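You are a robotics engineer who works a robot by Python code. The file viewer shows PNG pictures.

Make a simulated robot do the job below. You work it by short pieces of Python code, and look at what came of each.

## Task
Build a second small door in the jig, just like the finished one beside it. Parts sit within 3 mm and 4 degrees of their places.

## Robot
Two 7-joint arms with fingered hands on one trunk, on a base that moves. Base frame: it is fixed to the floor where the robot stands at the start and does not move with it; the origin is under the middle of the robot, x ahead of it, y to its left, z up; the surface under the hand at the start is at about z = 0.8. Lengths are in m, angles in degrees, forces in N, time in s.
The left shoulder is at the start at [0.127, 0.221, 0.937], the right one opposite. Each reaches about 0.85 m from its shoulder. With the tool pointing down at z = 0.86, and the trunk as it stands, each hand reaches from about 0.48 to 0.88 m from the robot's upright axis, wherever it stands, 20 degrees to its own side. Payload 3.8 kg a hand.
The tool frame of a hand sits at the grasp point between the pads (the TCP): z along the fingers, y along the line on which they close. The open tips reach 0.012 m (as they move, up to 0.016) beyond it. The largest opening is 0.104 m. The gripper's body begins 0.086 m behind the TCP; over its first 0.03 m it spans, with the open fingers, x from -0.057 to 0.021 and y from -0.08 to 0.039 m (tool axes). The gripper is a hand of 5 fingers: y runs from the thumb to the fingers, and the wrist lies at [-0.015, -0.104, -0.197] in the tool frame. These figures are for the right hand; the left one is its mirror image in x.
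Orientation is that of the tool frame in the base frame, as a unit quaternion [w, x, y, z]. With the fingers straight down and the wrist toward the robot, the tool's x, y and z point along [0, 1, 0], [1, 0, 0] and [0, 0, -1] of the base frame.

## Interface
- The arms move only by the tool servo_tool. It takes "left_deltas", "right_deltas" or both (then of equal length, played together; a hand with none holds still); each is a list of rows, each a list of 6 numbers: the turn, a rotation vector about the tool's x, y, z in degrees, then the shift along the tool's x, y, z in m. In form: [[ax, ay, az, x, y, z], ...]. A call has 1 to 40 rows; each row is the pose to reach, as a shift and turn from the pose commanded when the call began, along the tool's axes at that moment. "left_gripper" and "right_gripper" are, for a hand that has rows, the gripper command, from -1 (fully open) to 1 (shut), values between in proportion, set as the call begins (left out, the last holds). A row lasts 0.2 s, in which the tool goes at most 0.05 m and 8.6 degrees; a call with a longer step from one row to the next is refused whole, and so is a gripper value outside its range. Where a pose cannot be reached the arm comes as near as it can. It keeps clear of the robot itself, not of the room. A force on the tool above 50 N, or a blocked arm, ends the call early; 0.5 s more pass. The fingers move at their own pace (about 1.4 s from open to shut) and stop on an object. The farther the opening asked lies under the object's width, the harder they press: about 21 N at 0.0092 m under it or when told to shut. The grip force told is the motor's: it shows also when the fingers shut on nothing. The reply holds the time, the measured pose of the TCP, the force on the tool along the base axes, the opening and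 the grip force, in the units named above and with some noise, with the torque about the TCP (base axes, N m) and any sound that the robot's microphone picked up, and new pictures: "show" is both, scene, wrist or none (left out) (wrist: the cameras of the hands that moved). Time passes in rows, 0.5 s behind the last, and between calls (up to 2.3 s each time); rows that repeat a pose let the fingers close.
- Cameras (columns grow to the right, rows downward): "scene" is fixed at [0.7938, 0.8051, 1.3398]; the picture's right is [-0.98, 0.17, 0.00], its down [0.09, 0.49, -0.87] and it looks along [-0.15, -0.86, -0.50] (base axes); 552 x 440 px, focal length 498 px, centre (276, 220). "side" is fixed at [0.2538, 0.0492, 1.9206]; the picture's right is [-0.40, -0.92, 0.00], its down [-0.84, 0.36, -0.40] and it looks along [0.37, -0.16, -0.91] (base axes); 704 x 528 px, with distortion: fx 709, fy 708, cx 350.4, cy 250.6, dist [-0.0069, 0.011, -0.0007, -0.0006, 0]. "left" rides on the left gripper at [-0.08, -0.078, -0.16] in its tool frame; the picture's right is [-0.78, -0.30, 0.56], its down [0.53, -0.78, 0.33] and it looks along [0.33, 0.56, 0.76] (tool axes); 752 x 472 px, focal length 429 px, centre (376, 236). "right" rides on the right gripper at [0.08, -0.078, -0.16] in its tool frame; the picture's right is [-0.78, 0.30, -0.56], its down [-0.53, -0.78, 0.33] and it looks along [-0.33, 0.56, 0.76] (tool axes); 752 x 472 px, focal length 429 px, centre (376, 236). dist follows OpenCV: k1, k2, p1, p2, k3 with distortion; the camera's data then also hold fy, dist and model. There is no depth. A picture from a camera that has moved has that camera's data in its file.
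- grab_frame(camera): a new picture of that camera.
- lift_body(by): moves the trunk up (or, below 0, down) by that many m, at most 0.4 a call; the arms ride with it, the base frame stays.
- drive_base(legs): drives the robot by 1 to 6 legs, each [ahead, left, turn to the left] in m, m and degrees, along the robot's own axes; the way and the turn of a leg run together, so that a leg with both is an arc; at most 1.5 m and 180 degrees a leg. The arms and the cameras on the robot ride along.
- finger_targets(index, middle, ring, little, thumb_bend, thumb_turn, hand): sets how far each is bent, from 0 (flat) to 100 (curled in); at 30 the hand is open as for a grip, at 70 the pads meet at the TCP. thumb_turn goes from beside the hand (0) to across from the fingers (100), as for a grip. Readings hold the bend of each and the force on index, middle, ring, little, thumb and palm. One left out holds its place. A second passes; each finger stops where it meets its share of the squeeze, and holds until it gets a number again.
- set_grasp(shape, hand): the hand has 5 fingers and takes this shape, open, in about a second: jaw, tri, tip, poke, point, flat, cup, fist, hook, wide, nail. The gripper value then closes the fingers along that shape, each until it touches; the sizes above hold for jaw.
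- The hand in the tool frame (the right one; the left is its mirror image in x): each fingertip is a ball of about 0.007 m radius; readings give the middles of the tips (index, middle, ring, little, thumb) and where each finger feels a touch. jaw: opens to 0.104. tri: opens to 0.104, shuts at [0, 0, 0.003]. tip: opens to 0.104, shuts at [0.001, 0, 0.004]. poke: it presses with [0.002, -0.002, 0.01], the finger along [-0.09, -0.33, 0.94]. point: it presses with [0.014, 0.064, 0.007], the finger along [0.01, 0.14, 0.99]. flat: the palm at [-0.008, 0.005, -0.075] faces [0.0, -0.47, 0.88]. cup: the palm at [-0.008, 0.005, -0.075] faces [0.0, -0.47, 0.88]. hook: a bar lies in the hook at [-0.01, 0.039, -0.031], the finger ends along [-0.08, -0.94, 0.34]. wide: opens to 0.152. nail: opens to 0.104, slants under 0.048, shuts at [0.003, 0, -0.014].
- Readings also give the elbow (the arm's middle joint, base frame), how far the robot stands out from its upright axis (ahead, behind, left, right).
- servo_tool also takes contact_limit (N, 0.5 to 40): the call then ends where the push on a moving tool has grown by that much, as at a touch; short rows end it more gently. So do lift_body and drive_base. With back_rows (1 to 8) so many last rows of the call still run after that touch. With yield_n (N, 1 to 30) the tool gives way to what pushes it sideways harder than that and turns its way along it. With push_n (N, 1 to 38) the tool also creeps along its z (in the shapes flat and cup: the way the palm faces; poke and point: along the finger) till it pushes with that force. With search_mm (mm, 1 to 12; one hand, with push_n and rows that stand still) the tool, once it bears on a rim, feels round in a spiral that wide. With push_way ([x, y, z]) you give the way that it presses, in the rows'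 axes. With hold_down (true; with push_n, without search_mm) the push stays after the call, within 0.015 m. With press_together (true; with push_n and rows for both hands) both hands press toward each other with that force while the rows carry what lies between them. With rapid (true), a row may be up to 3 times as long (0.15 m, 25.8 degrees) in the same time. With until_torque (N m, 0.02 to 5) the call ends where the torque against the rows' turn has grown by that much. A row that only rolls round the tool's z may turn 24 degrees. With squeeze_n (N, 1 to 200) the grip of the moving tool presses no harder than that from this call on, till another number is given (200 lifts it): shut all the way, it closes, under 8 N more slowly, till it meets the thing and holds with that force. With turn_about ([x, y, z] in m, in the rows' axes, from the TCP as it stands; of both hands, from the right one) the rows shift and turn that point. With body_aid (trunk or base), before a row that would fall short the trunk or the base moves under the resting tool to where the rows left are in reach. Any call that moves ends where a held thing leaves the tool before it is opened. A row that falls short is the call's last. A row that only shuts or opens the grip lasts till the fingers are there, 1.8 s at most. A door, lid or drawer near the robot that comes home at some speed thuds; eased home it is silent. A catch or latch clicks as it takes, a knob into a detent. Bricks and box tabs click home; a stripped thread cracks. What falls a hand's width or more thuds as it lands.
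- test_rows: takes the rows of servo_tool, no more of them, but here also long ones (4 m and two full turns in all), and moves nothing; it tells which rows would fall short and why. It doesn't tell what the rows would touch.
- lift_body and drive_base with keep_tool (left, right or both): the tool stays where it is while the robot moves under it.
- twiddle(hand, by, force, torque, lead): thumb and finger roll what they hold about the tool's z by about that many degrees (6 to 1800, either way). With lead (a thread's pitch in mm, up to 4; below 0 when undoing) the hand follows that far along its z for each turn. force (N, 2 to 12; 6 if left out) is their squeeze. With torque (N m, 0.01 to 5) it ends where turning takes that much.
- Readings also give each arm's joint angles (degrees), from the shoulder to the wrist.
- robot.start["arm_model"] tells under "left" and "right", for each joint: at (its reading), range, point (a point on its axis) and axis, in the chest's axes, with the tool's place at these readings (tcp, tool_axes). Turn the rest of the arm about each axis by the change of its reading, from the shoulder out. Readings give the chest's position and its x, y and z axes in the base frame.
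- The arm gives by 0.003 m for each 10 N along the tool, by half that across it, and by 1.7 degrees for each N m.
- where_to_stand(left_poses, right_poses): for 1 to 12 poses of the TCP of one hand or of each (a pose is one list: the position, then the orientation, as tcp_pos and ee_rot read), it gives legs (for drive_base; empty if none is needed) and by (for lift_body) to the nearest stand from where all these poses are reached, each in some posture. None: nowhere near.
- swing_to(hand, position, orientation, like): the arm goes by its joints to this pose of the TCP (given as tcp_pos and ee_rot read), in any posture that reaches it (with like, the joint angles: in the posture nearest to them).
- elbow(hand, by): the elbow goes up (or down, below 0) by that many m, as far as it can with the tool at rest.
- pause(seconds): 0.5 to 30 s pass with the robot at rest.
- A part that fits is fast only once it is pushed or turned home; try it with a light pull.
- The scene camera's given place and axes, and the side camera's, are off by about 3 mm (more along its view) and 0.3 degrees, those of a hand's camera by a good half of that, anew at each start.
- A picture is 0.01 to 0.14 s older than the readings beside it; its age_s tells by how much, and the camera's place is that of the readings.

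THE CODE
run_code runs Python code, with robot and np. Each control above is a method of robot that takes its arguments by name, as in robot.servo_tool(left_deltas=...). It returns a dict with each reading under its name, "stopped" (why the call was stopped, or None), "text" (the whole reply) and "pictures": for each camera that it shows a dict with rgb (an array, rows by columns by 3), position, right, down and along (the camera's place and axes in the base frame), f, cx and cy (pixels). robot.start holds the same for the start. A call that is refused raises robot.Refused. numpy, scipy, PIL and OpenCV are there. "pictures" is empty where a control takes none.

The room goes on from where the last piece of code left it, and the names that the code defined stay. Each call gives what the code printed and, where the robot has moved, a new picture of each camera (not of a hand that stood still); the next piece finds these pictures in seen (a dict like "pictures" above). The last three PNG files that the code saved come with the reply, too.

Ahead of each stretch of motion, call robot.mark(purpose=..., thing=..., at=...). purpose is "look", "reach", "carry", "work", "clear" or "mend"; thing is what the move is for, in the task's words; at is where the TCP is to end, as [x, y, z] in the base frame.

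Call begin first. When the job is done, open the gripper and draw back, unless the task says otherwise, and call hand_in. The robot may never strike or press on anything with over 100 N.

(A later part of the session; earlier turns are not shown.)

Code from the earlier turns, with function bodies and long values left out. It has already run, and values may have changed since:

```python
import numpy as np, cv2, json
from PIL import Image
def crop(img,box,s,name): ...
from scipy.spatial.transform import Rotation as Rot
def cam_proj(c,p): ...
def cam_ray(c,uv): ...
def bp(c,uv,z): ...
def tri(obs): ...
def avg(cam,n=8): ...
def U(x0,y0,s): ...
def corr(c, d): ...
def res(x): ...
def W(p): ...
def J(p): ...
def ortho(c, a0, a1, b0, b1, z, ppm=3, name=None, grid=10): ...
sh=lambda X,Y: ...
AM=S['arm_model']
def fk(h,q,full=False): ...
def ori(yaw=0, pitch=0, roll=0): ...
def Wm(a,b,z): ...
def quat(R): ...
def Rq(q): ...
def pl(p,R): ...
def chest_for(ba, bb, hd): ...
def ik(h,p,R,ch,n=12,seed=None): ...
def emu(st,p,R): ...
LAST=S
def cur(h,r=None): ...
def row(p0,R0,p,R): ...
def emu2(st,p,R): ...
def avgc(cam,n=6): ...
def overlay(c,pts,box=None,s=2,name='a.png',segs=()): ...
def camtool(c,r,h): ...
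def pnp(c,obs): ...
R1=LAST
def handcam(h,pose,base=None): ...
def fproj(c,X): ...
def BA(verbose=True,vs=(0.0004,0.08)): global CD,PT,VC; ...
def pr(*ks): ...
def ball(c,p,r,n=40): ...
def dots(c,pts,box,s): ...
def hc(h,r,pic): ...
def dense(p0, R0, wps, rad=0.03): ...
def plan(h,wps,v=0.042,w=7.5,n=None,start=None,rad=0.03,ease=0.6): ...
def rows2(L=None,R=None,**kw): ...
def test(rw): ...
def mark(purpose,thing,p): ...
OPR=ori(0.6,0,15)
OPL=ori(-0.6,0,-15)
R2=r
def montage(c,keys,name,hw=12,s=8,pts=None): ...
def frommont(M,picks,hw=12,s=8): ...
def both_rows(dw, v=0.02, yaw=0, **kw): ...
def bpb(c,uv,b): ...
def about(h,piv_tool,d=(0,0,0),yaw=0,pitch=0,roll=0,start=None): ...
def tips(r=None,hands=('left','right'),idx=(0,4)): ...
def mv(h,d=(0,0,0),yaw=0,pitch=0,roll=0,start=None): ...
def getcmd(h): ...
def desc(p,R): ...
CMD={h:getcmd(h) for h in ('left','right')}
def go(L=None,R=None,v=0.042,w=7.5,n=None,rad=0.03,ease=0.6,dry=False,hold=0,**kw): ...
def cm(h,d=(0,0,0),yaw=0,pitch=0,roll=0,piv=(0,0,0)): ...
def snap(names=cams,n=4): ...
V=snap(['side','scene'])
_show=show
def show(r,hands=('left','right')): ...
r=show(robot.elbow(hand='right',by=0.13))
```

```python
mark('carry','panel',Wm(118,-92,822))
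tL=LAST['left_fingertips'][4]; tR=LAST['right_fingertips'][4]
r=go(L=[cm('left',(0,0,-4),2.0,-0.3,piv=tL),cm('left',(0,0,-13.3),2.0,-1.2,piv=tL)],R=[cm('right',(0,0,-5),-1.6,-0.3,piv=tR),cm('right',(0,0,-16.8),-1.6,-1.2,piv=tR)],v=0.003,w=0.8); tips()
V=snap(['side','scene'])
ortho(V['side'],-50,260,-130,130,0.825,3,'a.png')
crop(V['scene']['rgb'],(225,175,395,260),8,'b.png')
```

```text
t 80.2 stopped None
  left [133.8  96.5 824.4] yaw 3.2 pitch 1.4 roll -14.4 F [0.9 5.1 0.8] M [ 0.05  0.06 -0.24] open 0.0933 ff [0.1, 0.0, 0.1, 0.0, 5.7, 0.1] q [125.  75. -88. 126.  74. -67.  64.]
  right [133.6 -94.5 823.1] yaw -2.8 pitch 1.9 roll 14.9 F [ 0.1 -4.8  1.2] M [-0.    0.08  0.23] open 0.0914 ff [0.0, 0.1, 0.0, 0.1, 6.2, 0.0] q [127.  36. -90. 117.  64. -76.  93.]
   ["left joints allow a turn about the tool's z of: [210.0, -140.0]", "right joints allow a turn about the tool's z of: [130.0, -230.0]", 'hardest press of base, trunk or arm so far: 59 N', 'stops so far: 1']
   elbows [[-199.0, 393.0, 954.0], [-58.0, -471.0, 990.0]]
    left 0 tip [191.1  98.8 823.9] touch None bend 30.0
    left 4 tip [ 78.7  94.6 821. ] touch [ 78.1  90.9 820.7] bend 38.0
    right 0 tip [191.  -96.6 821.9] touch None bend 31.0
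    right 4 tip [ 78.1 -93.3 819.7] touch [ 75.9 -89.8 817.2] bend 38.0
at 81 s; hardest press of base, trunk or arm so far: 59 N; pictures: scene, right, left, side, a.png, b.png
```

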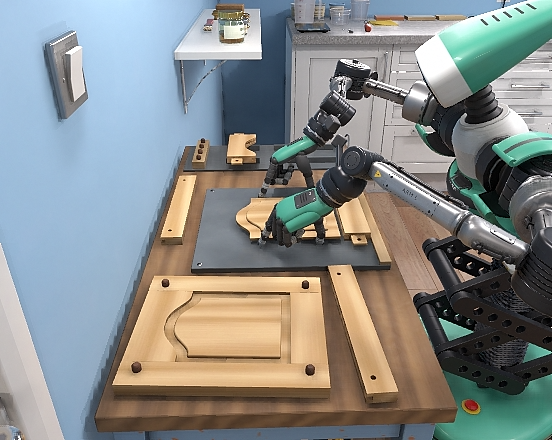

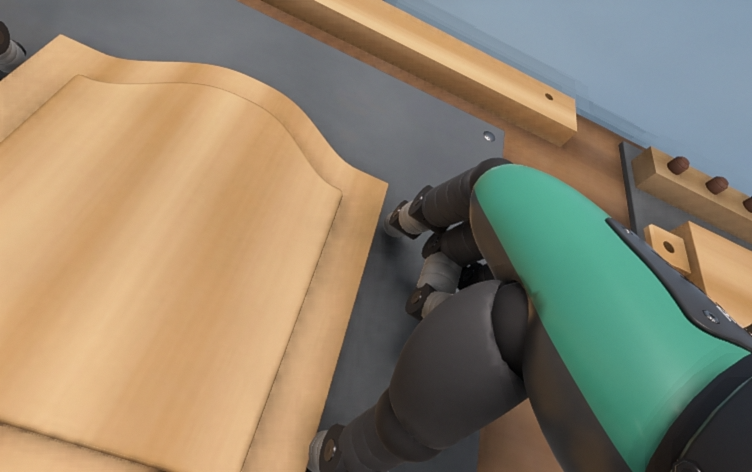

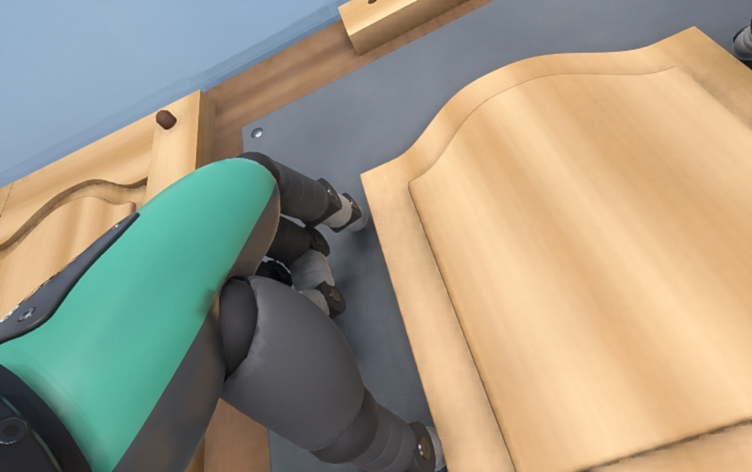

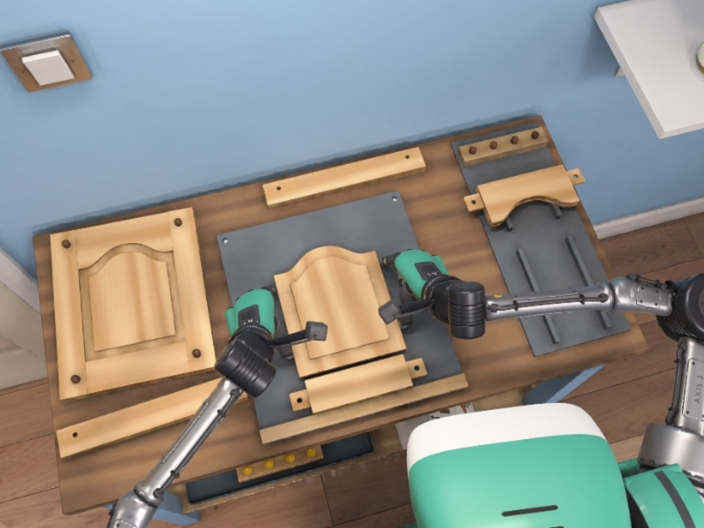

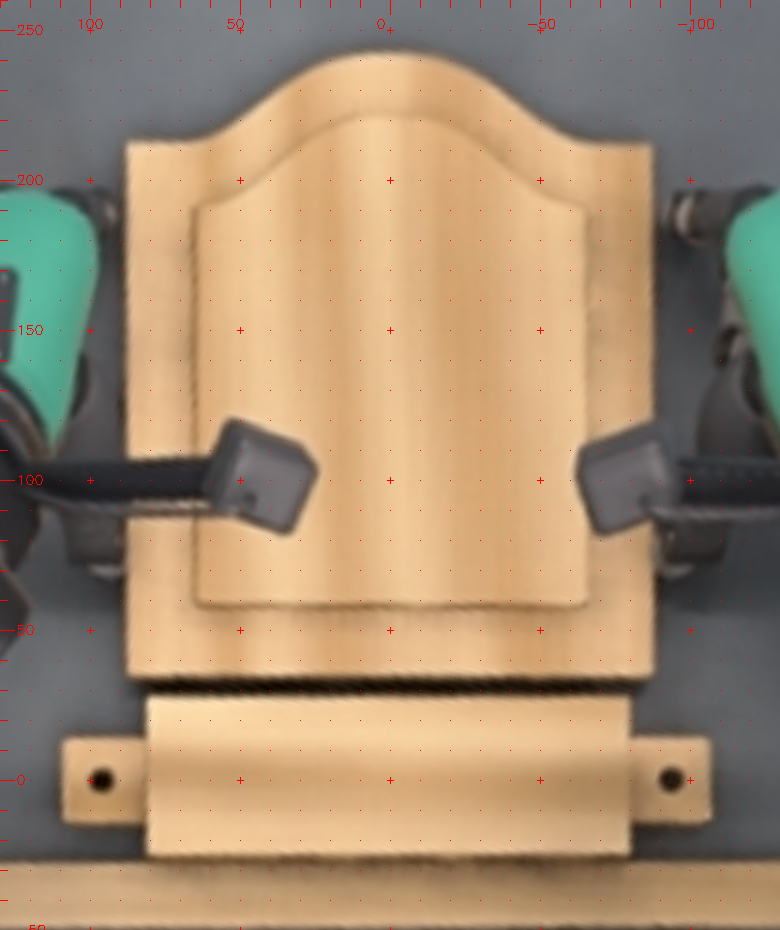

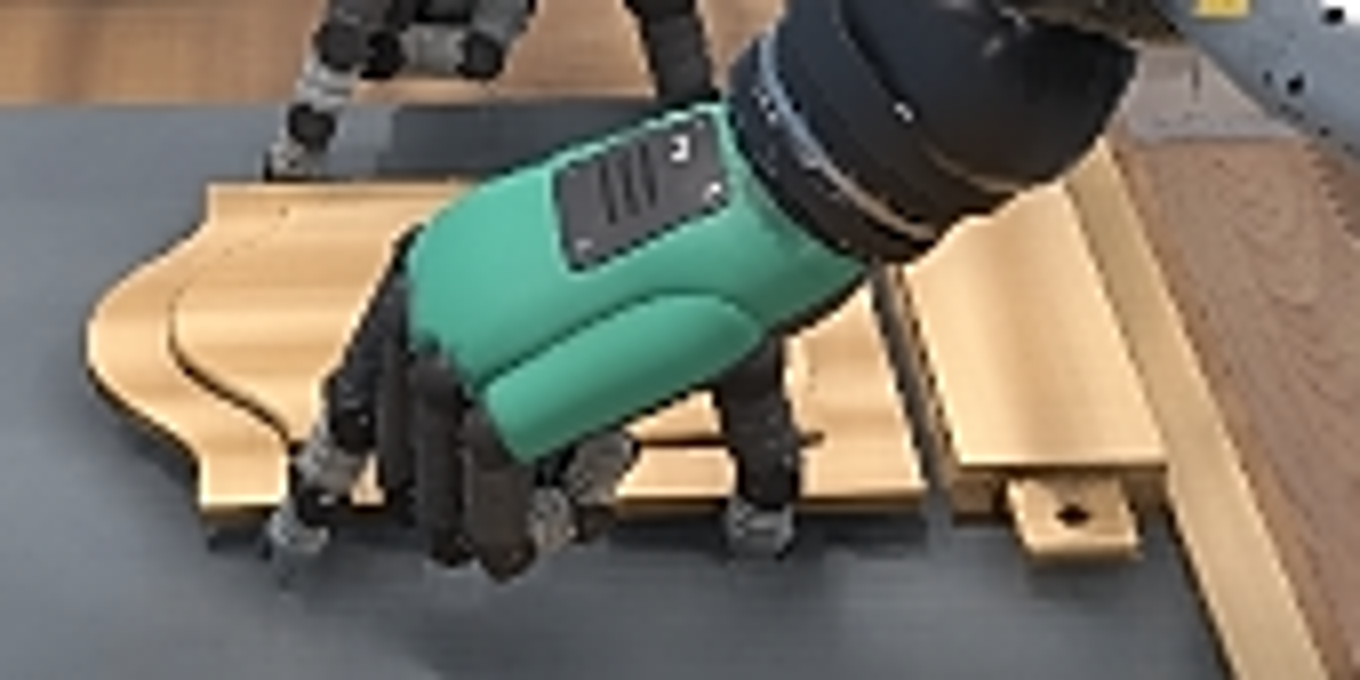

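```python
s8=U(225,175,8)
print(bpb(V['scene'],s8(925,490),88),bpb(V['scene'],s8(201,501),88),bpb(V['scene'],s8(207,184),-87.4))
print(bpb(V['scene'],s8(953,463),81.1),bpb(V['scene'],s8(955,517),81.1))
crop(V['scene']['rgb'],(325,215,375,250),24,'b.png')
```

```text
[ 34.6357  88.     828.7226] [211.0017  88.     828.7296] [211.6526 -87.4    824.7092]
[ 26.9699  81.1    832.0972] [ 25.3736  81.1    816.4684]
at 81 s; hardest press of base, trunk or arm so far: 59 N; pictures: b.png
```

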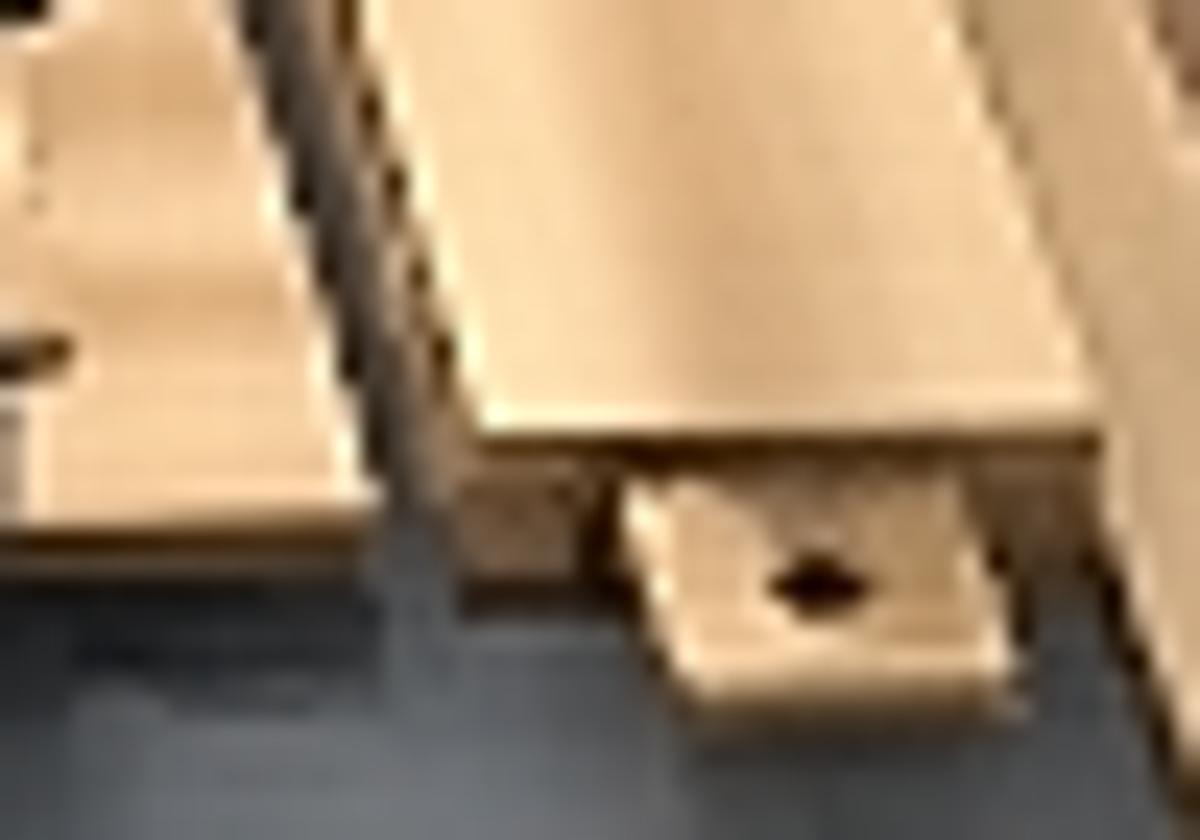

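```python
oL_,oR_=ori(0.2,0.8,-14.7),ori(-0.2,0.8,14.7)
r=go(L=[(Wm(133,100,824.8),oL_,0.001),(Wm(133,100.2,824.8),oL_,0.001),(Wm(133,92.6,824.8),oL_)],R=[(Wm(133,-98.5,824.8),oR_,0.001),(Wm(133,-98.7,824.8),oR_,0.001),(Wm(133,-90.8,824.8),oR_)],v=0.002,w=1.0); tips()
V=snap(['side','scene'])
ortho(V['side'],-50,260,-130,130,0.825,3,'a.png')
crop(V['scene']['rgb'],(225,175,395,260),8,'b.png')
```

```text
t 85.7 stopped None
  left [133.3  94.3 825.5] yaw 0.1 pitch 0.9 roll -14.8 F [-0.3  3.7 -0.4] M [-0.02  0.02 -0.08] open 0.0933 ff [1.3, 0.1, 0.0, 0.1, 3.2, 0.1] q [125.  75. -87. 125.  76. -66.  60.]
  right [133.3 -93.6 826.4] yaw -0.0 pitch 1.1 roll 14.6 F [-1.3 -5.5  0.4] M [-0.02  0.02  0.14] open 0.0951 ff [1.3, 0.1, 0.0, 0.0, 3.6, 0.0] q [126.  36. -89. 116.  66. -75.  89.]
   ["left joints allow a turn about the tool's z of: [200.0, -130.0]", "right joints allow a turn about the tool's z of: [130.0, -220.0]", 'hardest press of base, trunk or arm so far: 59 N', 'stops so far: 1']
   elbows [[-199.0, 391.0, 955.0], [-61.0, -475.0, 986.0]]
    left 0 tip [191.4  94.1 825.5] touch [191.5  89.2 824.5] bend 30.0
    left 4 tip [ 78.6  94.  823.7] touch [ 77.9  87.3 823.5] bend 38.0
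    right 0 tip [191.5 -93.  826. ] touch [191.4 -88.1 825.9] bend 30.0
    right 4 tip [ 74.  -94.7 823.2] touch [ 74.4 -89.7 823.2] bend 38.0
at 87 s; hardest press of base, trunk or arm so far: 59 N; pictures: scene, right, left, side, a.png, b.png
```

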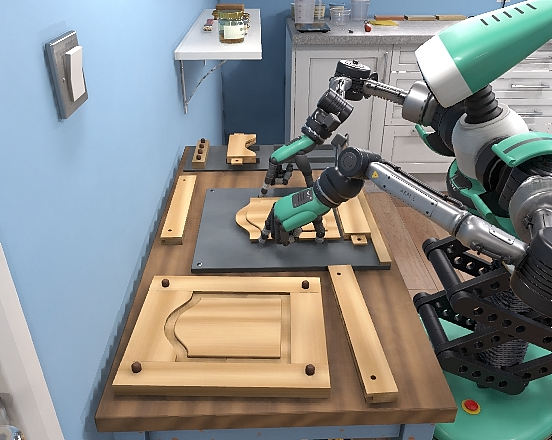

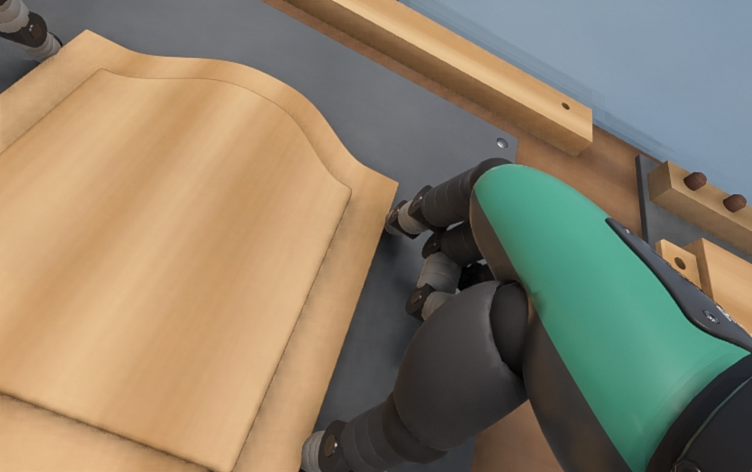

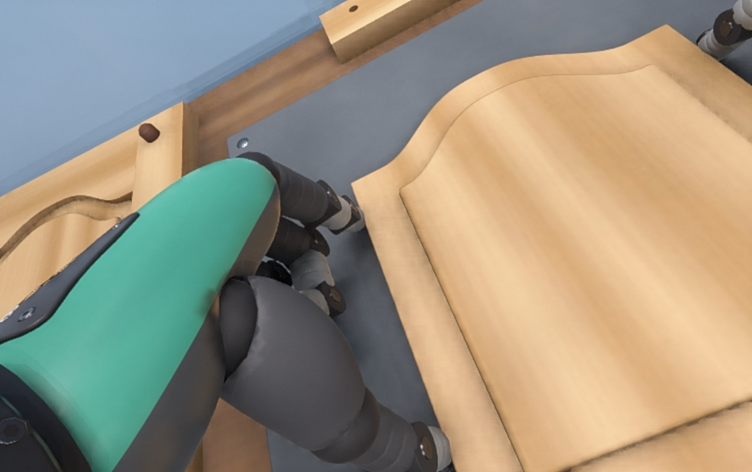

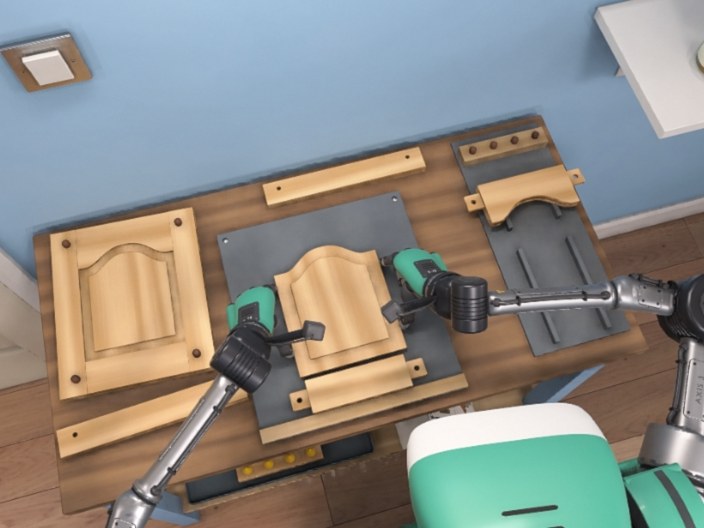

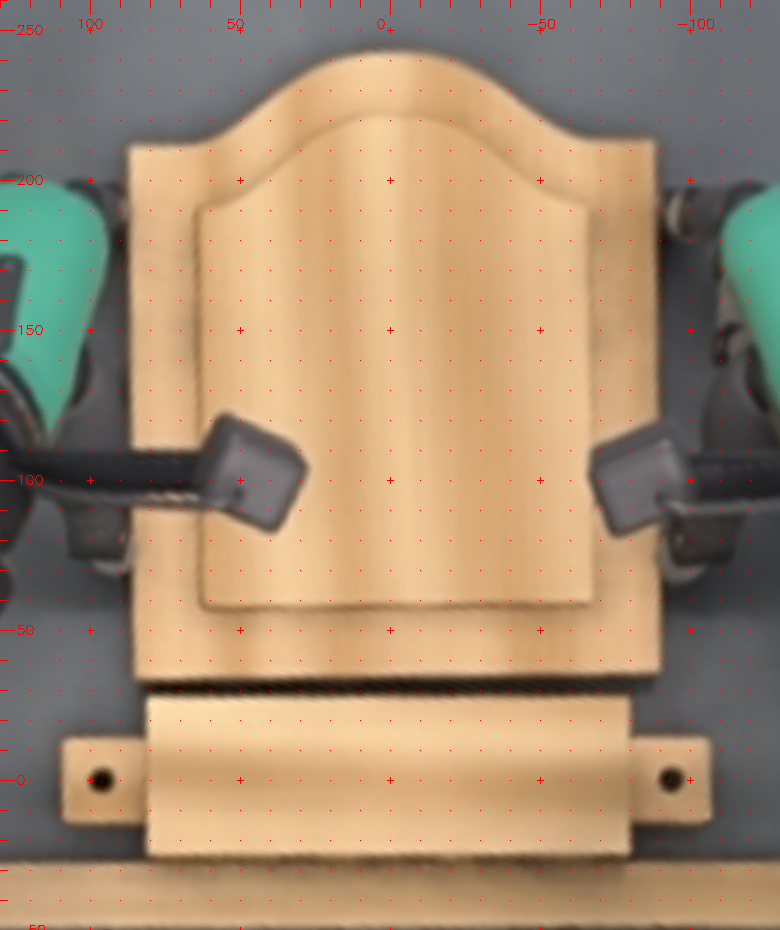

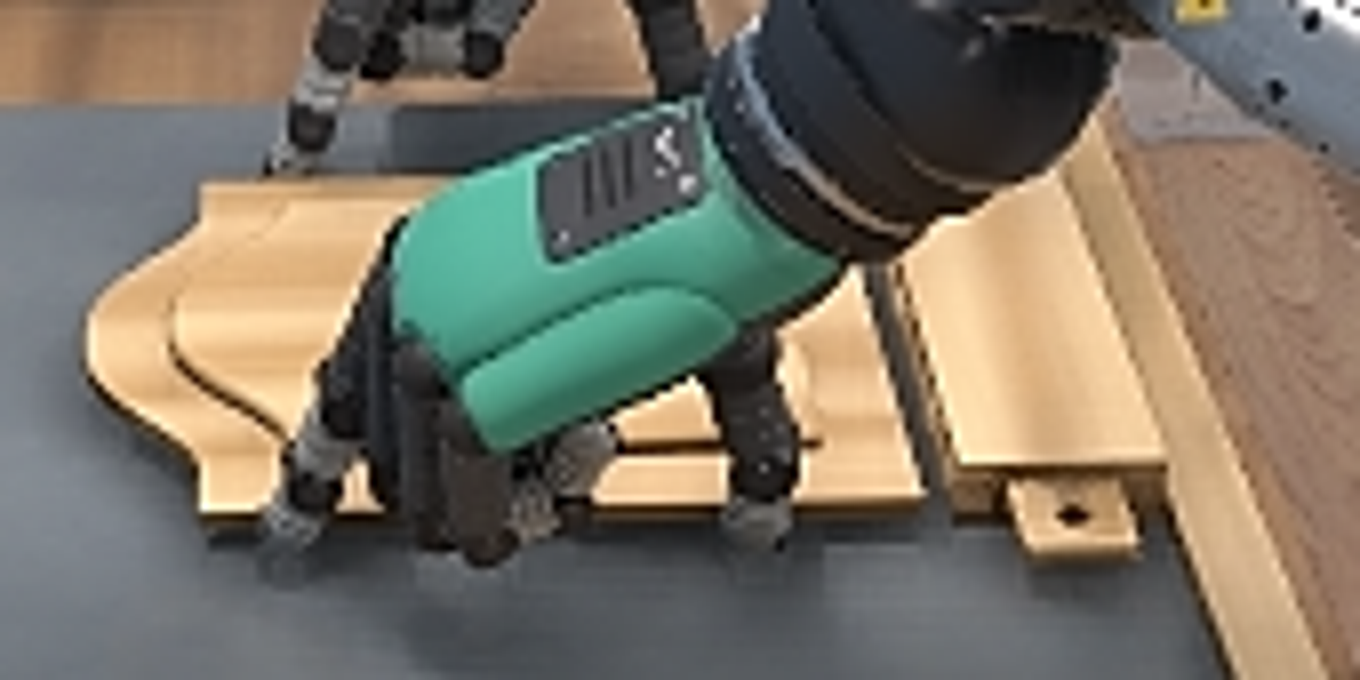

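```python
mark('work','panel',Wm(117,-91,825))
tL=LAST['left_fingertips'][4]; tR=LAST['right_fingertips'][4]
r=go(L=[cm('left',(-2,2.0,-0.5),-1.2,-1.2,piv=tL)],R=[cm('right',(-3,3.4,-0.5),0.2,-1.4,piv=tR)],n=3); tips()
r=go(L=[cm('left',(-16,0,0))],R=[cm('right',(-16,0,0))],v=0.003,contact_limit=3.5); tips()
V=snap(['side','scene'])
ortho(V['side'],-50,260,-130,130,0.825,3,'a.png')
crop(V['scene']['rgb'],(225,175,395,260),8,'b.png')
```

```text
t 88.2 stopped None
  left [132.2  94.7 824.3] yaw -0.5 pitch -0.1 roll -14.8 F [0.9 6.5 1. ] M [ 0.01 -0.11  0.15] open 0.0925 ff [4.4, 0.1, 0.0, 0.0, 2.6, 0.0] q [125.  75. -87. 124.  78. -66.  58.]
  right [129.7 -91.4 822.4] yaw -0.3 pitch -0.6 roll 14.4 F [-0.3 -7.3  1.6] M [-0.   -0.06 -0.01] open 0.0928 ff [3.8, 0.1, 0.0, 0.0, 4.3, 0.0] q [126.  36. -88. 115.  67. -75.  88.]
   ["left joints allow a turn about the tool's z of: [200.0, -150.0]", "right joints allow a turn about the tool's z of: [130.0, -220.0]", 'hardest press of base, trunk or arm so far: 59 N', 'stops so far: 1']
   elbows [[-199.0, 391.0, 955.0], [-57.0, -469.0, 986.0]]
    left 0 tip [191.4  93.7 822.3] touch [191.7  88.5 822.4] bend 29.0
    left 4 tip [ 78.3  94.6 822.5] touch [ 78.3  88.9 822.6] bend 38.0
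    right 0 tip [188.6 -91.9 819.7] touch [188.7 -87.4 820.3] bend 29.0
    right 4 tip [ 73.3 -92.7 821.5] touch [ 73.1 -86.5 821.3] bend 38.0
t 90.2 stopped None
  left [117.7  96.7 824.1] yaw -0.1 pitch -0.1 roll -14.8 F [ 2.1 10.   0.6] M [-0.01 -0.08  0.22] open 0.0876 ff [5.7, 0.1, 0.0, 0.0, 2.8, 0.0] q [125.  77. -86. 128.  78. -66.  59.]
  right [114.1 -90.1 822.6] yaw -0.5 pitch -0.6 roll 14.5 F [ 0.6 -8.7  1.1] M [-0.03 -0.02 -0.03] open 0.0925 ff [4.5, 0.1, 0.1, 0.0, 4.3, 0.0] q [126.  36. -88. 118.  67. -77.  91.]
   ["left joints allow a turn about the tool's z of: [210.0, -150.0]", "right joints allow a turn about the tool's z of: [130.0, -230.0]", 'hardest press of base, trunk or arm so far: 59 N', 'stops so far: 1']
   elbows [[-211.0, 394.0, 951.0], [-62.0, -473.0, 987.0]]
    left 0 tip [176.9  96.1 822.2] touch [176.5  91.5 822.4] bend 30.0
    left 4 tip [ 62.4  96.9 822.1] touch [ 62.   89.8 823.3] bend 38.0
    right 0 tip [174.  -90.1 820.4] touch [173.9 -84.9 820.2] bend 28.0
    right 4 tip [ 58.3 -92.1 822.4] touch [ 58.9 -84.7 822.6] bend 38.0
at 91 s; hardest press of base, trunk or arm so far: 59 N; pictures: scene, right, left, side, a.png, b.png
```

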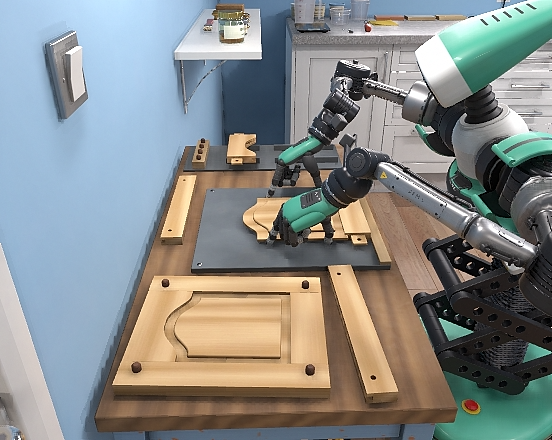

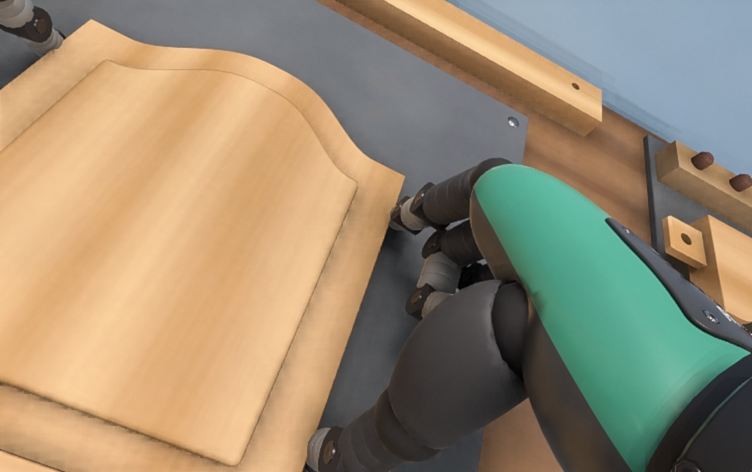

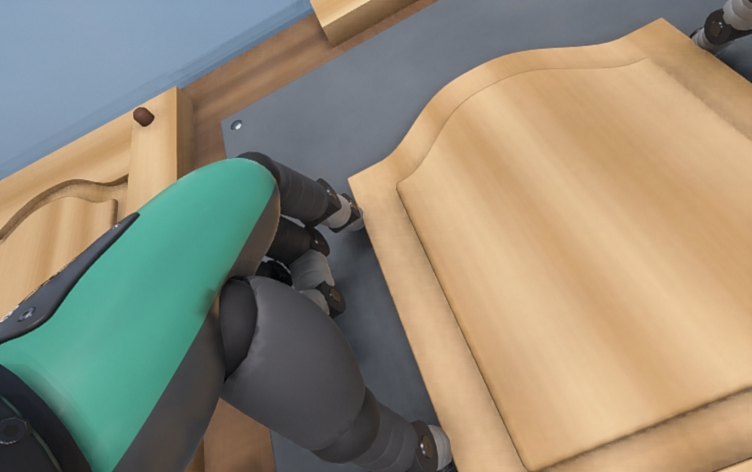

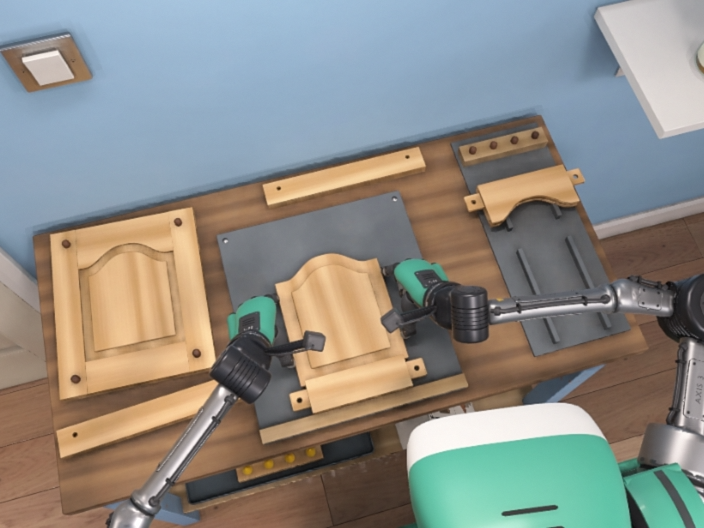

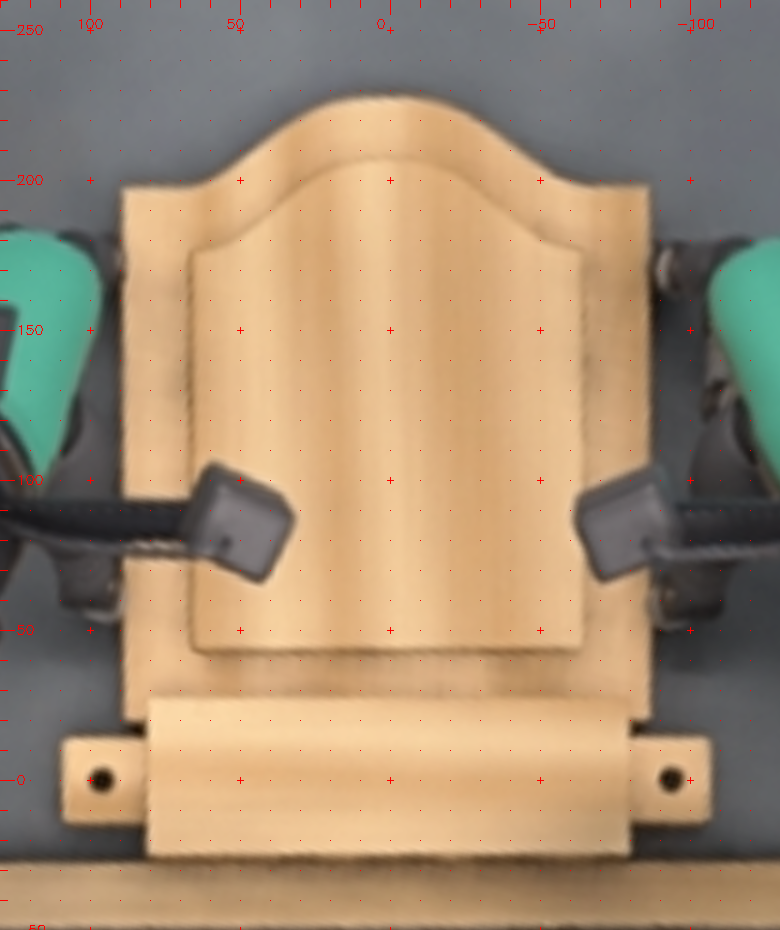

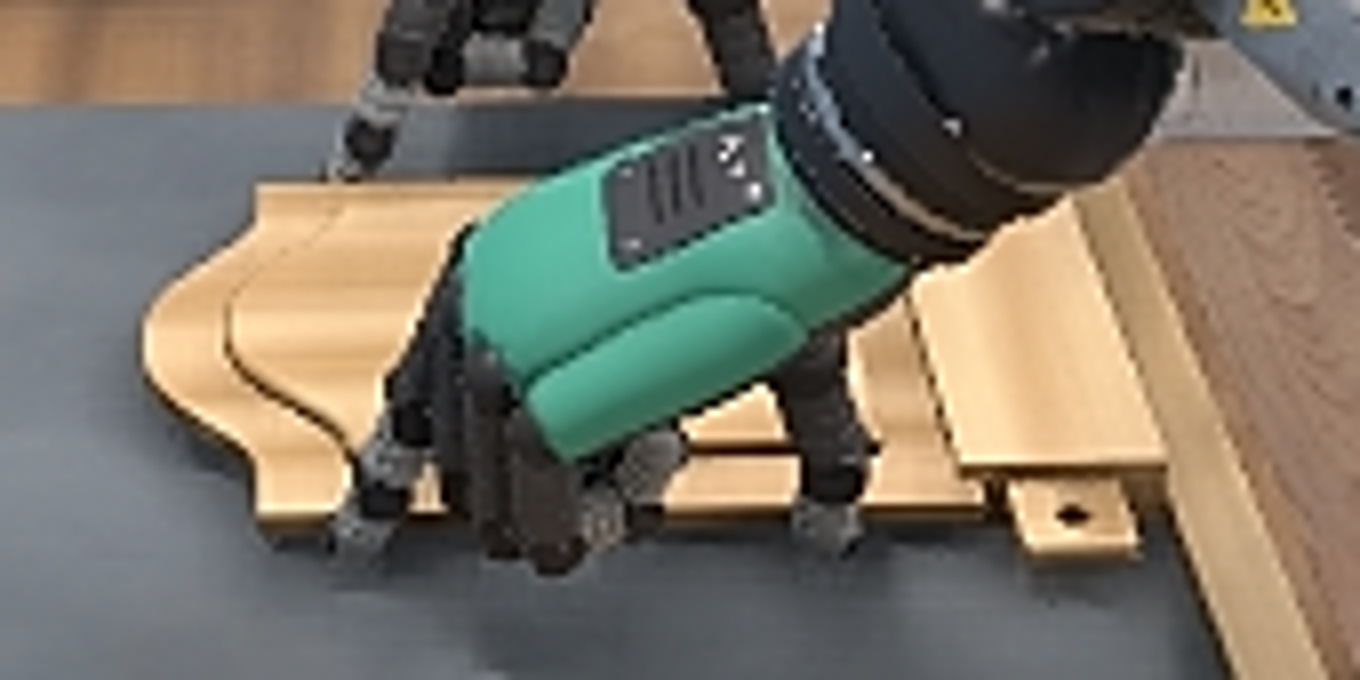

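```python
def chest(r=None):
    r=r or LAST; return np.array(r['chest position']),np.array(r['chest axes']).T
def jac(h,q):
    m=AM[h]; R=np.eye(3); t=np.zeros(3); ax=[];pt=[]
    for i in range(7):
        a=np.array(m['axis'][i]); a=a/np.linalg.norm(a); p=np.array(m['point'][i])
        ax.append(R@a); pt.append(R@p+t)
        Ri=Rot.from_rotvec(a*np.radians(q[i]-m['at'][i])).as_matrix(); t=R@(p-Ri@p)+t; R=R@Ri
    P=R@np.array(m['tcp'])+t; Rt=R@np.array(m['tool_axes']).T
    Jm=np.array([np.r_[np.cross(a,P-p),a] for a,p in zip(ax,pt)]).T
    return P,Rt,Jm,pt,ax
def sim(h,q,wps,start,ch=None,wt=np.ones(7),n=60):
    cp,cR=ch or chest(); q=np.array(q,float); p0,R0=start
    rows=plan(h,wps,n=n,start=start)[0]; out=[]; rg=np.array(AM[h]['range'])
    for rw in rows:
        pt_=cR.T@(p0+R0@np.array(rw[3:])-cp); Rt_=cR.T@R0@Rot.from_rotvec(np.radians(rw[:3])).as_matrix()
        for it in range(3):
            P_,Rr,Jm,pts,ax=jac(h,q); e=np.r_[pt_-P_,Rot.from_matrix(Rt_@Rr.T).as_rotvec()]
            w_=wt.copy()
            for tr in range(3):
                dq=np.degrees(w_*(Jm.T@np.linalg.solve((Jm*w_)@Jm.T+1e-6*np.eye(6),e)))
                bad=((q+dq<rg[:,0])|(q+dq>rg[:,1]))&(w_>0)
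                if not bad.any(): break
                w_[bad]=0
            q=np.clip(q+dq,rg[:,0],rg[:,1])
        P_,Rr,Jm,pts,ax=jac(h,q); out.append((q.copy(),J(cp+cR@pts[3])*1000,cR@ax[3],np.linalg.norm(pt_-P_)))
    return out
o=ori(-1,2.4,15)
for q0,p0,p1,obs in (([75,109,-41,123,104,-51,27],(75.5,-457.5,846.6),(95.5,-322.5,847.6),[74,77,-28,131,75,-77,56]),([74,77,-28,131,75,-77,56],(95.5,-322.5,847.6),(130.5,-86.5,847.6),[96,26,-56,116,48,-99,77])):
    s_=sim('right',q0,[(Wm(*p1),o)],(Wm(*p0),o)); print(np.round(s_[-1][0]),obs,np.round(s_[-1][1]))
o=ori(0.5,2.6,-14.7)
for q0,p0,p1,obs in (([132,4,-89,101,66,-83,106],(76,-283.7,848),(96,-148.7,848),[131,31,-89,120,67,-80,98]),([131,31,-89,120,67,-80,98],(96,-148.7,848),(131,87.3,848),[128,74,-87,126,77,-68,62])):
    s_=sim('left',q0,[(Wm(*p1),o)],(Wm(*p0),o)); print(np.round(s_[-1][0]),obs,np.round(s_[-1][1]))
s_=sim('right',R1['right_joint angles'],[(Wm(76,-475,862),OPR)],cur('right',R1)); print(np.round(s_[-1][0]),R2['right_joint angles'])
s_=sim('left',R1['left_joint angles'],[(Wm(76,-268,862),OPL)],cur('left',R1)); print(np.round(s_[-1][0]),R2['left_joint angles'])
```

```text
[ 76.  76. -30. 131.  75. -77.  56.] [74, 77, -28, 131, 75, -77, 56] [-228. -604.  902.]
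[ 97.  25. -56. 116.  47. -99.  77.] [96, 26, -56, 116, 48, -99, 77] [ -42. -429.  867.]
[131.  31. -89. 119.  67. -80.  98.] [131, 31, -89, 120, 67, -80, 98] [ -49.  241. 1012.]
[129.  74. -88. 126.  77. -67.  62.] [128, 74, -87, 126, 77, -68, 62] [-197.  390.  963.]
[ 79. 106. -40. 118. 107. -60.  21.] [77.1, 105.5, -37.4, 117.4, 107.2, -59.8, 21.4]
[124.   7. -79. 102.  63. -90.  98.] [134.3, 8.1, -87.0, 101.9, 71.3, -81.8, 101.9]
at 91 s; hardest press of base, trunk or arm so far: 59 N; pictures: none, as the robot has not moved
```

```python
def lowest(el,ax):
    return el[2]-(55*abs(ax[2])+52*np.sqrt(1-ax[2]**2))
def simseq(h,seq,q=None,start=None,ch=None):
    q=LAST[h+'_joint angles'] if q is None else q; st=start or CMD[h]; rg=np.array(AM[h]['range'])
    for name,wps in seq:
        s_=sim(h,q,wps,st,ch,n=30); q=s_[-1][0]; st=(wps[-1][0],[w[1] for w in wps if w[1] is not None][-1])
        lo=min(s_,key=lambda x:lowest(x[1],x[2])); mg=min(np.min(np.minimum(x[0]-rg[:,0],rg[:,1]-x[0])) for x in s_)
        print('%-8s'%name,np.round(q),'elbow',np.round(s_[-1][1]),'lowest %.0f at a=%.0f b=%.0f'%(lowest(lo[1],lo[2]),lo[1][0],lo[1][1]),'margin %.0f err %.1f'%(mg,1000*max(x[3] for x in s_)))
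    return q,st
s_=sim('right',[96,27,-56,117,46,-98,76],[(Wm(133,-91,842),ori(-1,3,15))],(Wm(133,-91,843),ori(-1,3,15)),n=2); print('at the lean',lowest(s_[-1][1],s_[-1][2]))
seqR=[('tr',[(Wm(120,-110,880),ori(0,0,10)),(Wm(252,-370,890),ori()),(Wm(252,-370,841),ori())]),
('trl',[(Wm(252,-370,880),ori()),(Wm(274,1,870),ori()),(Wm(274,1,831),ori())]),
('push',[(Wm(274,1,840),ori(0,-17)),(Wm(240,1,840),ori(0,-17))]),
('A',[(Wm(250,1,890),ori(0,-10)),(Wm(365,-78,870),ori(0,5)),(Wm(365,-78,818),ori(0,5))]),
('Al',[(Wm(360,-78,880),ori(0,5)),(Wm(240,-120,880),ori(30,5)),(Wm(119,-135,870),ori(90,5)),(Wm(119,-135,830),ori(90,5))]),
('Ap',[(Wm(119,-135,840),ori(90,20)),(Wm(119,-100,840),ori(90,20))]),
('p1',[(Wm(119,-130,890),ori(90,10)),(Wm(351,-311,890),ori(0)),(Wm(351,-311,840),ori(0))]),
('h',[(Wm(351,-311,890),ori(0)),(Wm(238,96,880),ori(20)),(Wm(238,96,840),ori(20))]),
('p2',[(Wm(238,96,890),ori(20)),(Wm(351,-351,890),ori(0)),(Wm(351,-351,840),ori(0))]),
('h',[(Wm(351,-351,890),ori(0)),(Wm(0,96,880),ori(20)),(Wm(0,96,840),ori(20))]),
('p3',[(Wm(0,96,890),ori(20)),(Wm(351,-391,890),ori(0)),(Wm(351,-391,840),ori(0))]),
('h',[(Wm(351,-391,890),ori(0)),(Wm(238,-94,880),ori(0)),(Wm(238,-94,840),ori(0))]),
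('p4',[(Wm(238,-94,890),ori(0)),(Wm(351,-431,890),ori(-10)),(Wm(351,-431,840),ori(-10))]),
('h',[(Wm(351,-431,890),ori(-10)),(Wm(0,-94,880),ori(0)),(Wm(0,-94,840),ori(0))])]
simseq('right',seqR)
seqL=[('B',[(Wm(120,115,880),ori(0,0,-10)),(Wm(41,317,880),ori(3)),(Wm(41,317,818),ori(3))]),
('Bl',[(Wm(41,317,880),ori(3)),(Wm(119,137,880),ori(-90)),(Wm(119,137,830),ori(-90))]),
('Bp',[(Wm(119,137,840),ori(-90,20)),(Wm(119,100,840),ori(-90,20))])]
simseq('left',seqL);
```

```text
at the lean 789.052281542617
tr       [126.  57. -88.  93.  75. -71.  38.] elbow [-128. -553.  973.] lowest 908 at a=-128 b=-553 margin 26 err 0.0
trl      [127.  -3. -92.  56.  69. -76.  62.] elbow [ -24. -278.  994.] lowest 910 at a=-128 b=-552 margin 19 err 0.0
push     [129. -11. -91.  38.  86. -86.  49.] elbow [ -34. -241. 1003.] lowest 912 at a=-48 b=-194 margin 0 err 82.5
A        [125.  -1. -98.  41.  73. -62.  49.] elbow [ -20. -289.  984.] lowest 918 at a=-20 b=-289 margin 12 err 0.0
Al       [115.  42. -77.  97. 116. -69. -37.] elbow [ -74. -501.  942.] lowest 877 at a=-74 b=-501 margin 21 err 0.0
Ap       [108.  44. -72.  99. 123. -58. -43.] elbow [ -78. -506.  915.] lowest 847 at a=-92 b=-522 margin 39 err 0.0
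p1       [128.  32. -95.  62.  80. -65.  32.] elbow [ -52. -457.  993.] lowest 856 at a=-78 b=-506 margin 38 err 0.0
h        [129. -14. -94.  46.  80. -67.  45.] elbow [ -40. -224. 1003.] lowest 931 at a=-52 b=-455 margin 8 err 0.0
p2       [128.  36. -95.  61.  82. -64.  27.] elbow [ -61. -474.  989.] lowest 926 at a=-61 b=-474 margin 7 err 0.0
h        [141.  -3. -90. 101.  78. -80.  88.] elbow [ -47. -279. 1062.] lowest 929 at a=-61 b=-472 margin 20 err 0.0
p3       [127.  39. -94.  59.  83. -64.  22.] elbow [ -69. -487.  986.] lowest 922 at a=-69 b=-487 margin 20 err 0.0
h        [133.  19. -97.  84.  73. -76.  68.] elbow [ -35. -391. 1022.] lowest 924 at a=-68 b=-485 margin 34 err 0.0
p4       [128.  41. -96.  58.  80. -65.  29.] elbow [ -74. -493.  988.] lowest 925 at a=-74 b=-493 margin 34 err 0.0
h        [143.  28. -91. 131.  81. -91. 103.] elbow [ -68. -435. 1064.] lowest 927 at a=-73 b=-491 margin 13 err 0.0
B        [129. 109. -87. 128.  83. -72.  23.] elbow [-369.  404.  920.] lowest 851 at a=-363 b=406 margin 16 err 0.0
Bl       [124.  66. -86.  95. 127. -83. -60.] elbow [-160.  373.  960.] lowest 851 at a=-362 b=406 margin 17 err 0.0
Bp       [117.  69. -84.  94. 143. -74. -69.] elbow [-171.  380.  943.] lowest 881 at a=-180 b=384 margin 20 err 0.0
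at 91 s; hardest press of base, trunk or arm so far: 59 N; pictures: none, as the robot has not moved
```

```python
pr('trHL','trHR','trFL','trFR','BHR','BHL','BRF','BRN','BLF','BLN')
oT=ori(0,0,5); oB=ori(3.2,0,-4)
Lw=[cm('left',(0,11,1))+(0.004,),(Wm(112,112,865),ori(0,0,-13),0.03),(Wm(41,314,868),oB)]
Rw=[cm('right',(0,-11,1))+(0.004,),(Wm(122,-108,872),ori(0,0,13),0.03),(Wm(251,-368,888),oT)]
go(L=Lw,R=Rw,dry=True)
simseq('right',[('tr',Rw)]); simseq('left',[('B',Lw)])
mark('clear','panel',Wm(122,-108,872))
r=go(L=[cm('left',(0,10,1.5))],R=[cm('right',(0,-10,1.5))],n=2)
mark('reach','top rail',Wm(252,-368,841))
r=go(L=Lw[1:],R=Rw[1:])
r=show(robot.set_grasp(shape='jaw',hand='right'),['right'])
r=show(robot.set_grasp(shape='jaw',hand='left'),['left'])
R6=r; A6={k:avgc(k,4) for k in ('left','right')}
```

```text
trHL [ 249.5 -275.1  836.4]
trHR [ 250.  -465.1  836.3]
trFL [ 275.4 -290.3  842.4]
trFR [ 275.4 -449.8  842.4]
BHR [ 54.  200.  819.9]
BHL [ 40.8 437.  819.9]
BRF [ 70.  174.6 819.8]
BRN [ 28.  172.6 819.7]
BLF [ 53.9 463.3 819.8]
BLN [ 12.7 461.3 819.8]
every row is in reach [11, 11]
tr       [129.  56. -85.  89.  81. -74.  36.] elbow [-129. -551.  983.] lowest 915 at a=-129 b=-551 margin 25 err 0.0
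B        [131. 106. -80. 123.  90. -78.  23.] elbow [-355.  407.  925.] lowest 853 at a=-355 b=407 margin 17 err 0.0
t 94.4 stopped None
  left [115.8 103.5 823.8] yaw -0.6 pitch -0.3 roll -14.9 F [ 0.  -0.1  0.5] M [-0.02 -0.02  0.  ] open 0.0937 ff [0.0, 0.1, 0.1, 0.1, 0.1, 0.0] q [124.  78. -86. 127.  79. -66.  57.]
  right [113.9 -98.1 823.4] yaw -0.2 pitch -0.7 roll 14.6 F [ 0.4  0.1 -0.1] M [0.02 0.   0.  ] open 0.0942 ff [0.0, 0.1, 0.0, 0.1, 0.0, 0.0] q [126.  38. -89. 119.  68. -76.  90.]
   ["left joints allow a turn about the tool's z of: [200.0, -150.0]", "right joints allow a turn about the tool's z of: [110.0, -230.0]", 'hardest press of base, trunk or arm so far: 59 N', 'stops so far: 1']
   elbows [[-219.0, 399.0, 954.0], [-65.0, -483.0, 990.0]]
t 97.3 stopped None
  left [ 40.4 314.  866.2] yaw 3.1 pitch 0.0 roll -3.9 F [-0.3  0.5  0.4] M [ 0.01 -0.02 -0.01] open 0.0926 ff [0.0, 0.0, 0.0, 0.0, 0.0, 0.0] q [130. 106. -80. 124.  90. -78.  23.]
  right [ 249.9 -368.2  888.7] yaw -0.0 pitch -0.3 roll 4.9 F [-0.2  0.6  0.1] M [-0.    0.02 -0.02] open 0.1039 ff [0.0, 0.1, 0.1, 0.0, 0.0, 0.0] q [128.  56. -84.  89.  81. -74.  35.]
   ["left joints allow a turn about the tool's z of: [120.0, -60.0]", "right joints allow a turn about the tool's z of: [110.0, -90.0]", 'hardest press of base, trunk or arm so far: 59 N', 'stops so far: 1']
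   elbows [[-357.0, 407.0, 926.0], [-129.0, -551.0, 985.0]]
t 98.2 stopped None
  right [ 250.1 -368.2  888.3] yaw -0.0 pitch -0.3 roll 4.9 F [ 1.5  0.7 -0.2] M [-0.01 -0.02  0.01] open 0.1 ff [0.0, 0.0, 0.0, 0.0, 0.0, 0.0] q [128.  56. -84.  89.  81. -74.  35.]
   ['hardest press of base, trunk or arm so far: 59 N', 'stops so far: 1']
   elbows [[-357.0, 407.0, 926.0], [-129.0, -551.0, 985.0]]
t 99.2 stopped None
  left [ 40.5 313.8 866.1] yaw 3.1 pitch -0.1 roll -3.8 F [-0.   0.1  0.2] M [-0.02 -0.   -0.04] open 0.0941 ff [0.0, 0.1, 0.1, 0.1, 0.0, 0.1] q [130. 106. -80. 124.  90. -78.  23.]
   ['hardest press of base, trunk or arm so far: 59 N', 'stops so far: 1']
   elbows [[-357.0, 407.0, 926.0], [-129.0, -551.0, 985.0]]
at 100 s; hardest press of base, trunk or arm so far: 59 N; pictures: scene, right, left, side
```

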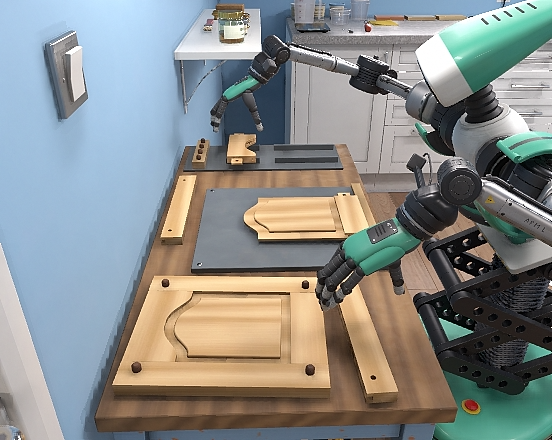

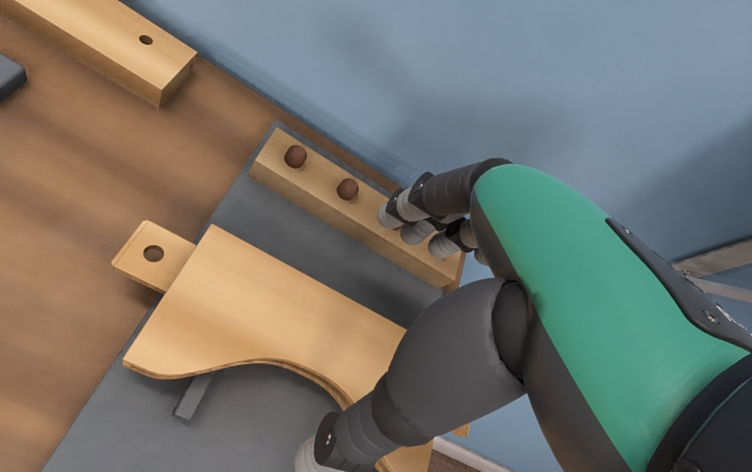

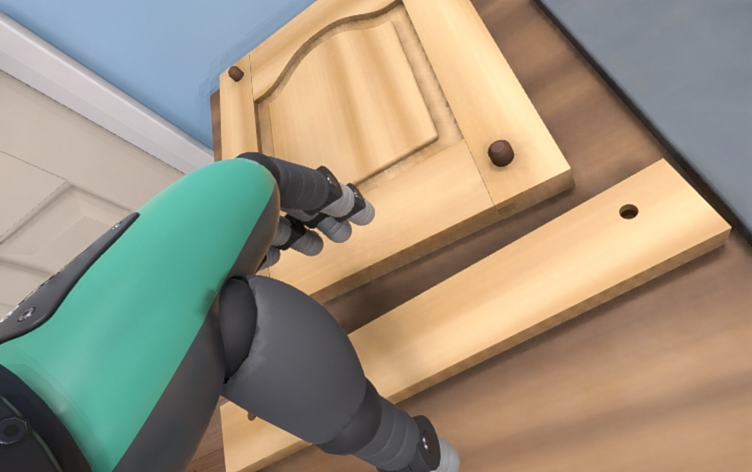

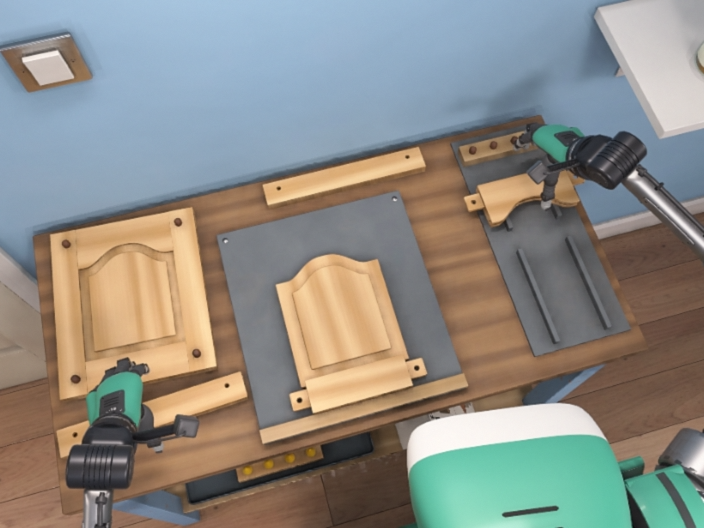

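```python
ML,i1=montage(hc('left',R6,A6['left']),['BHR','BRF','BRN','DNR','jigFL'],None)
MR,i2=montage(hc('right',R6,A6['right']),['trHL','trFL','trNL','AHR','ARF','ARN','jigFR','peg1','peg2'],None)
Image.fromarray(np.vstack([i1,i2])).save('a.png'); print(list(ML),list(MR))
im=np.hstack([np.array(Image.fromarray(A6['left']['rgb'][130:175,478:523]).resize((720,720),Image.BICUBIC)),np.array(Image.fromarray(A6['left']['rgb'][55:100,213:258]).resize((720,720),Image.BICUBIC))]); Image.fromarray(im).save('b.png')
V=snap(['side'])
ortho(V['side'],-50,400,-130,470,0.825,2.4,'c.png');
```

```text
['BHR', 'BRF', 'BRN', 'DNR'] ['trHL', 'trFL', 'trNL', 'AHR', 'ARF', 'ARN', 'jigFR', 'peg1', 'peg2']
at 103 s; hardest press of base, trunk or arm so far: 59 N; pictures: a.png, b.png, c.png
```

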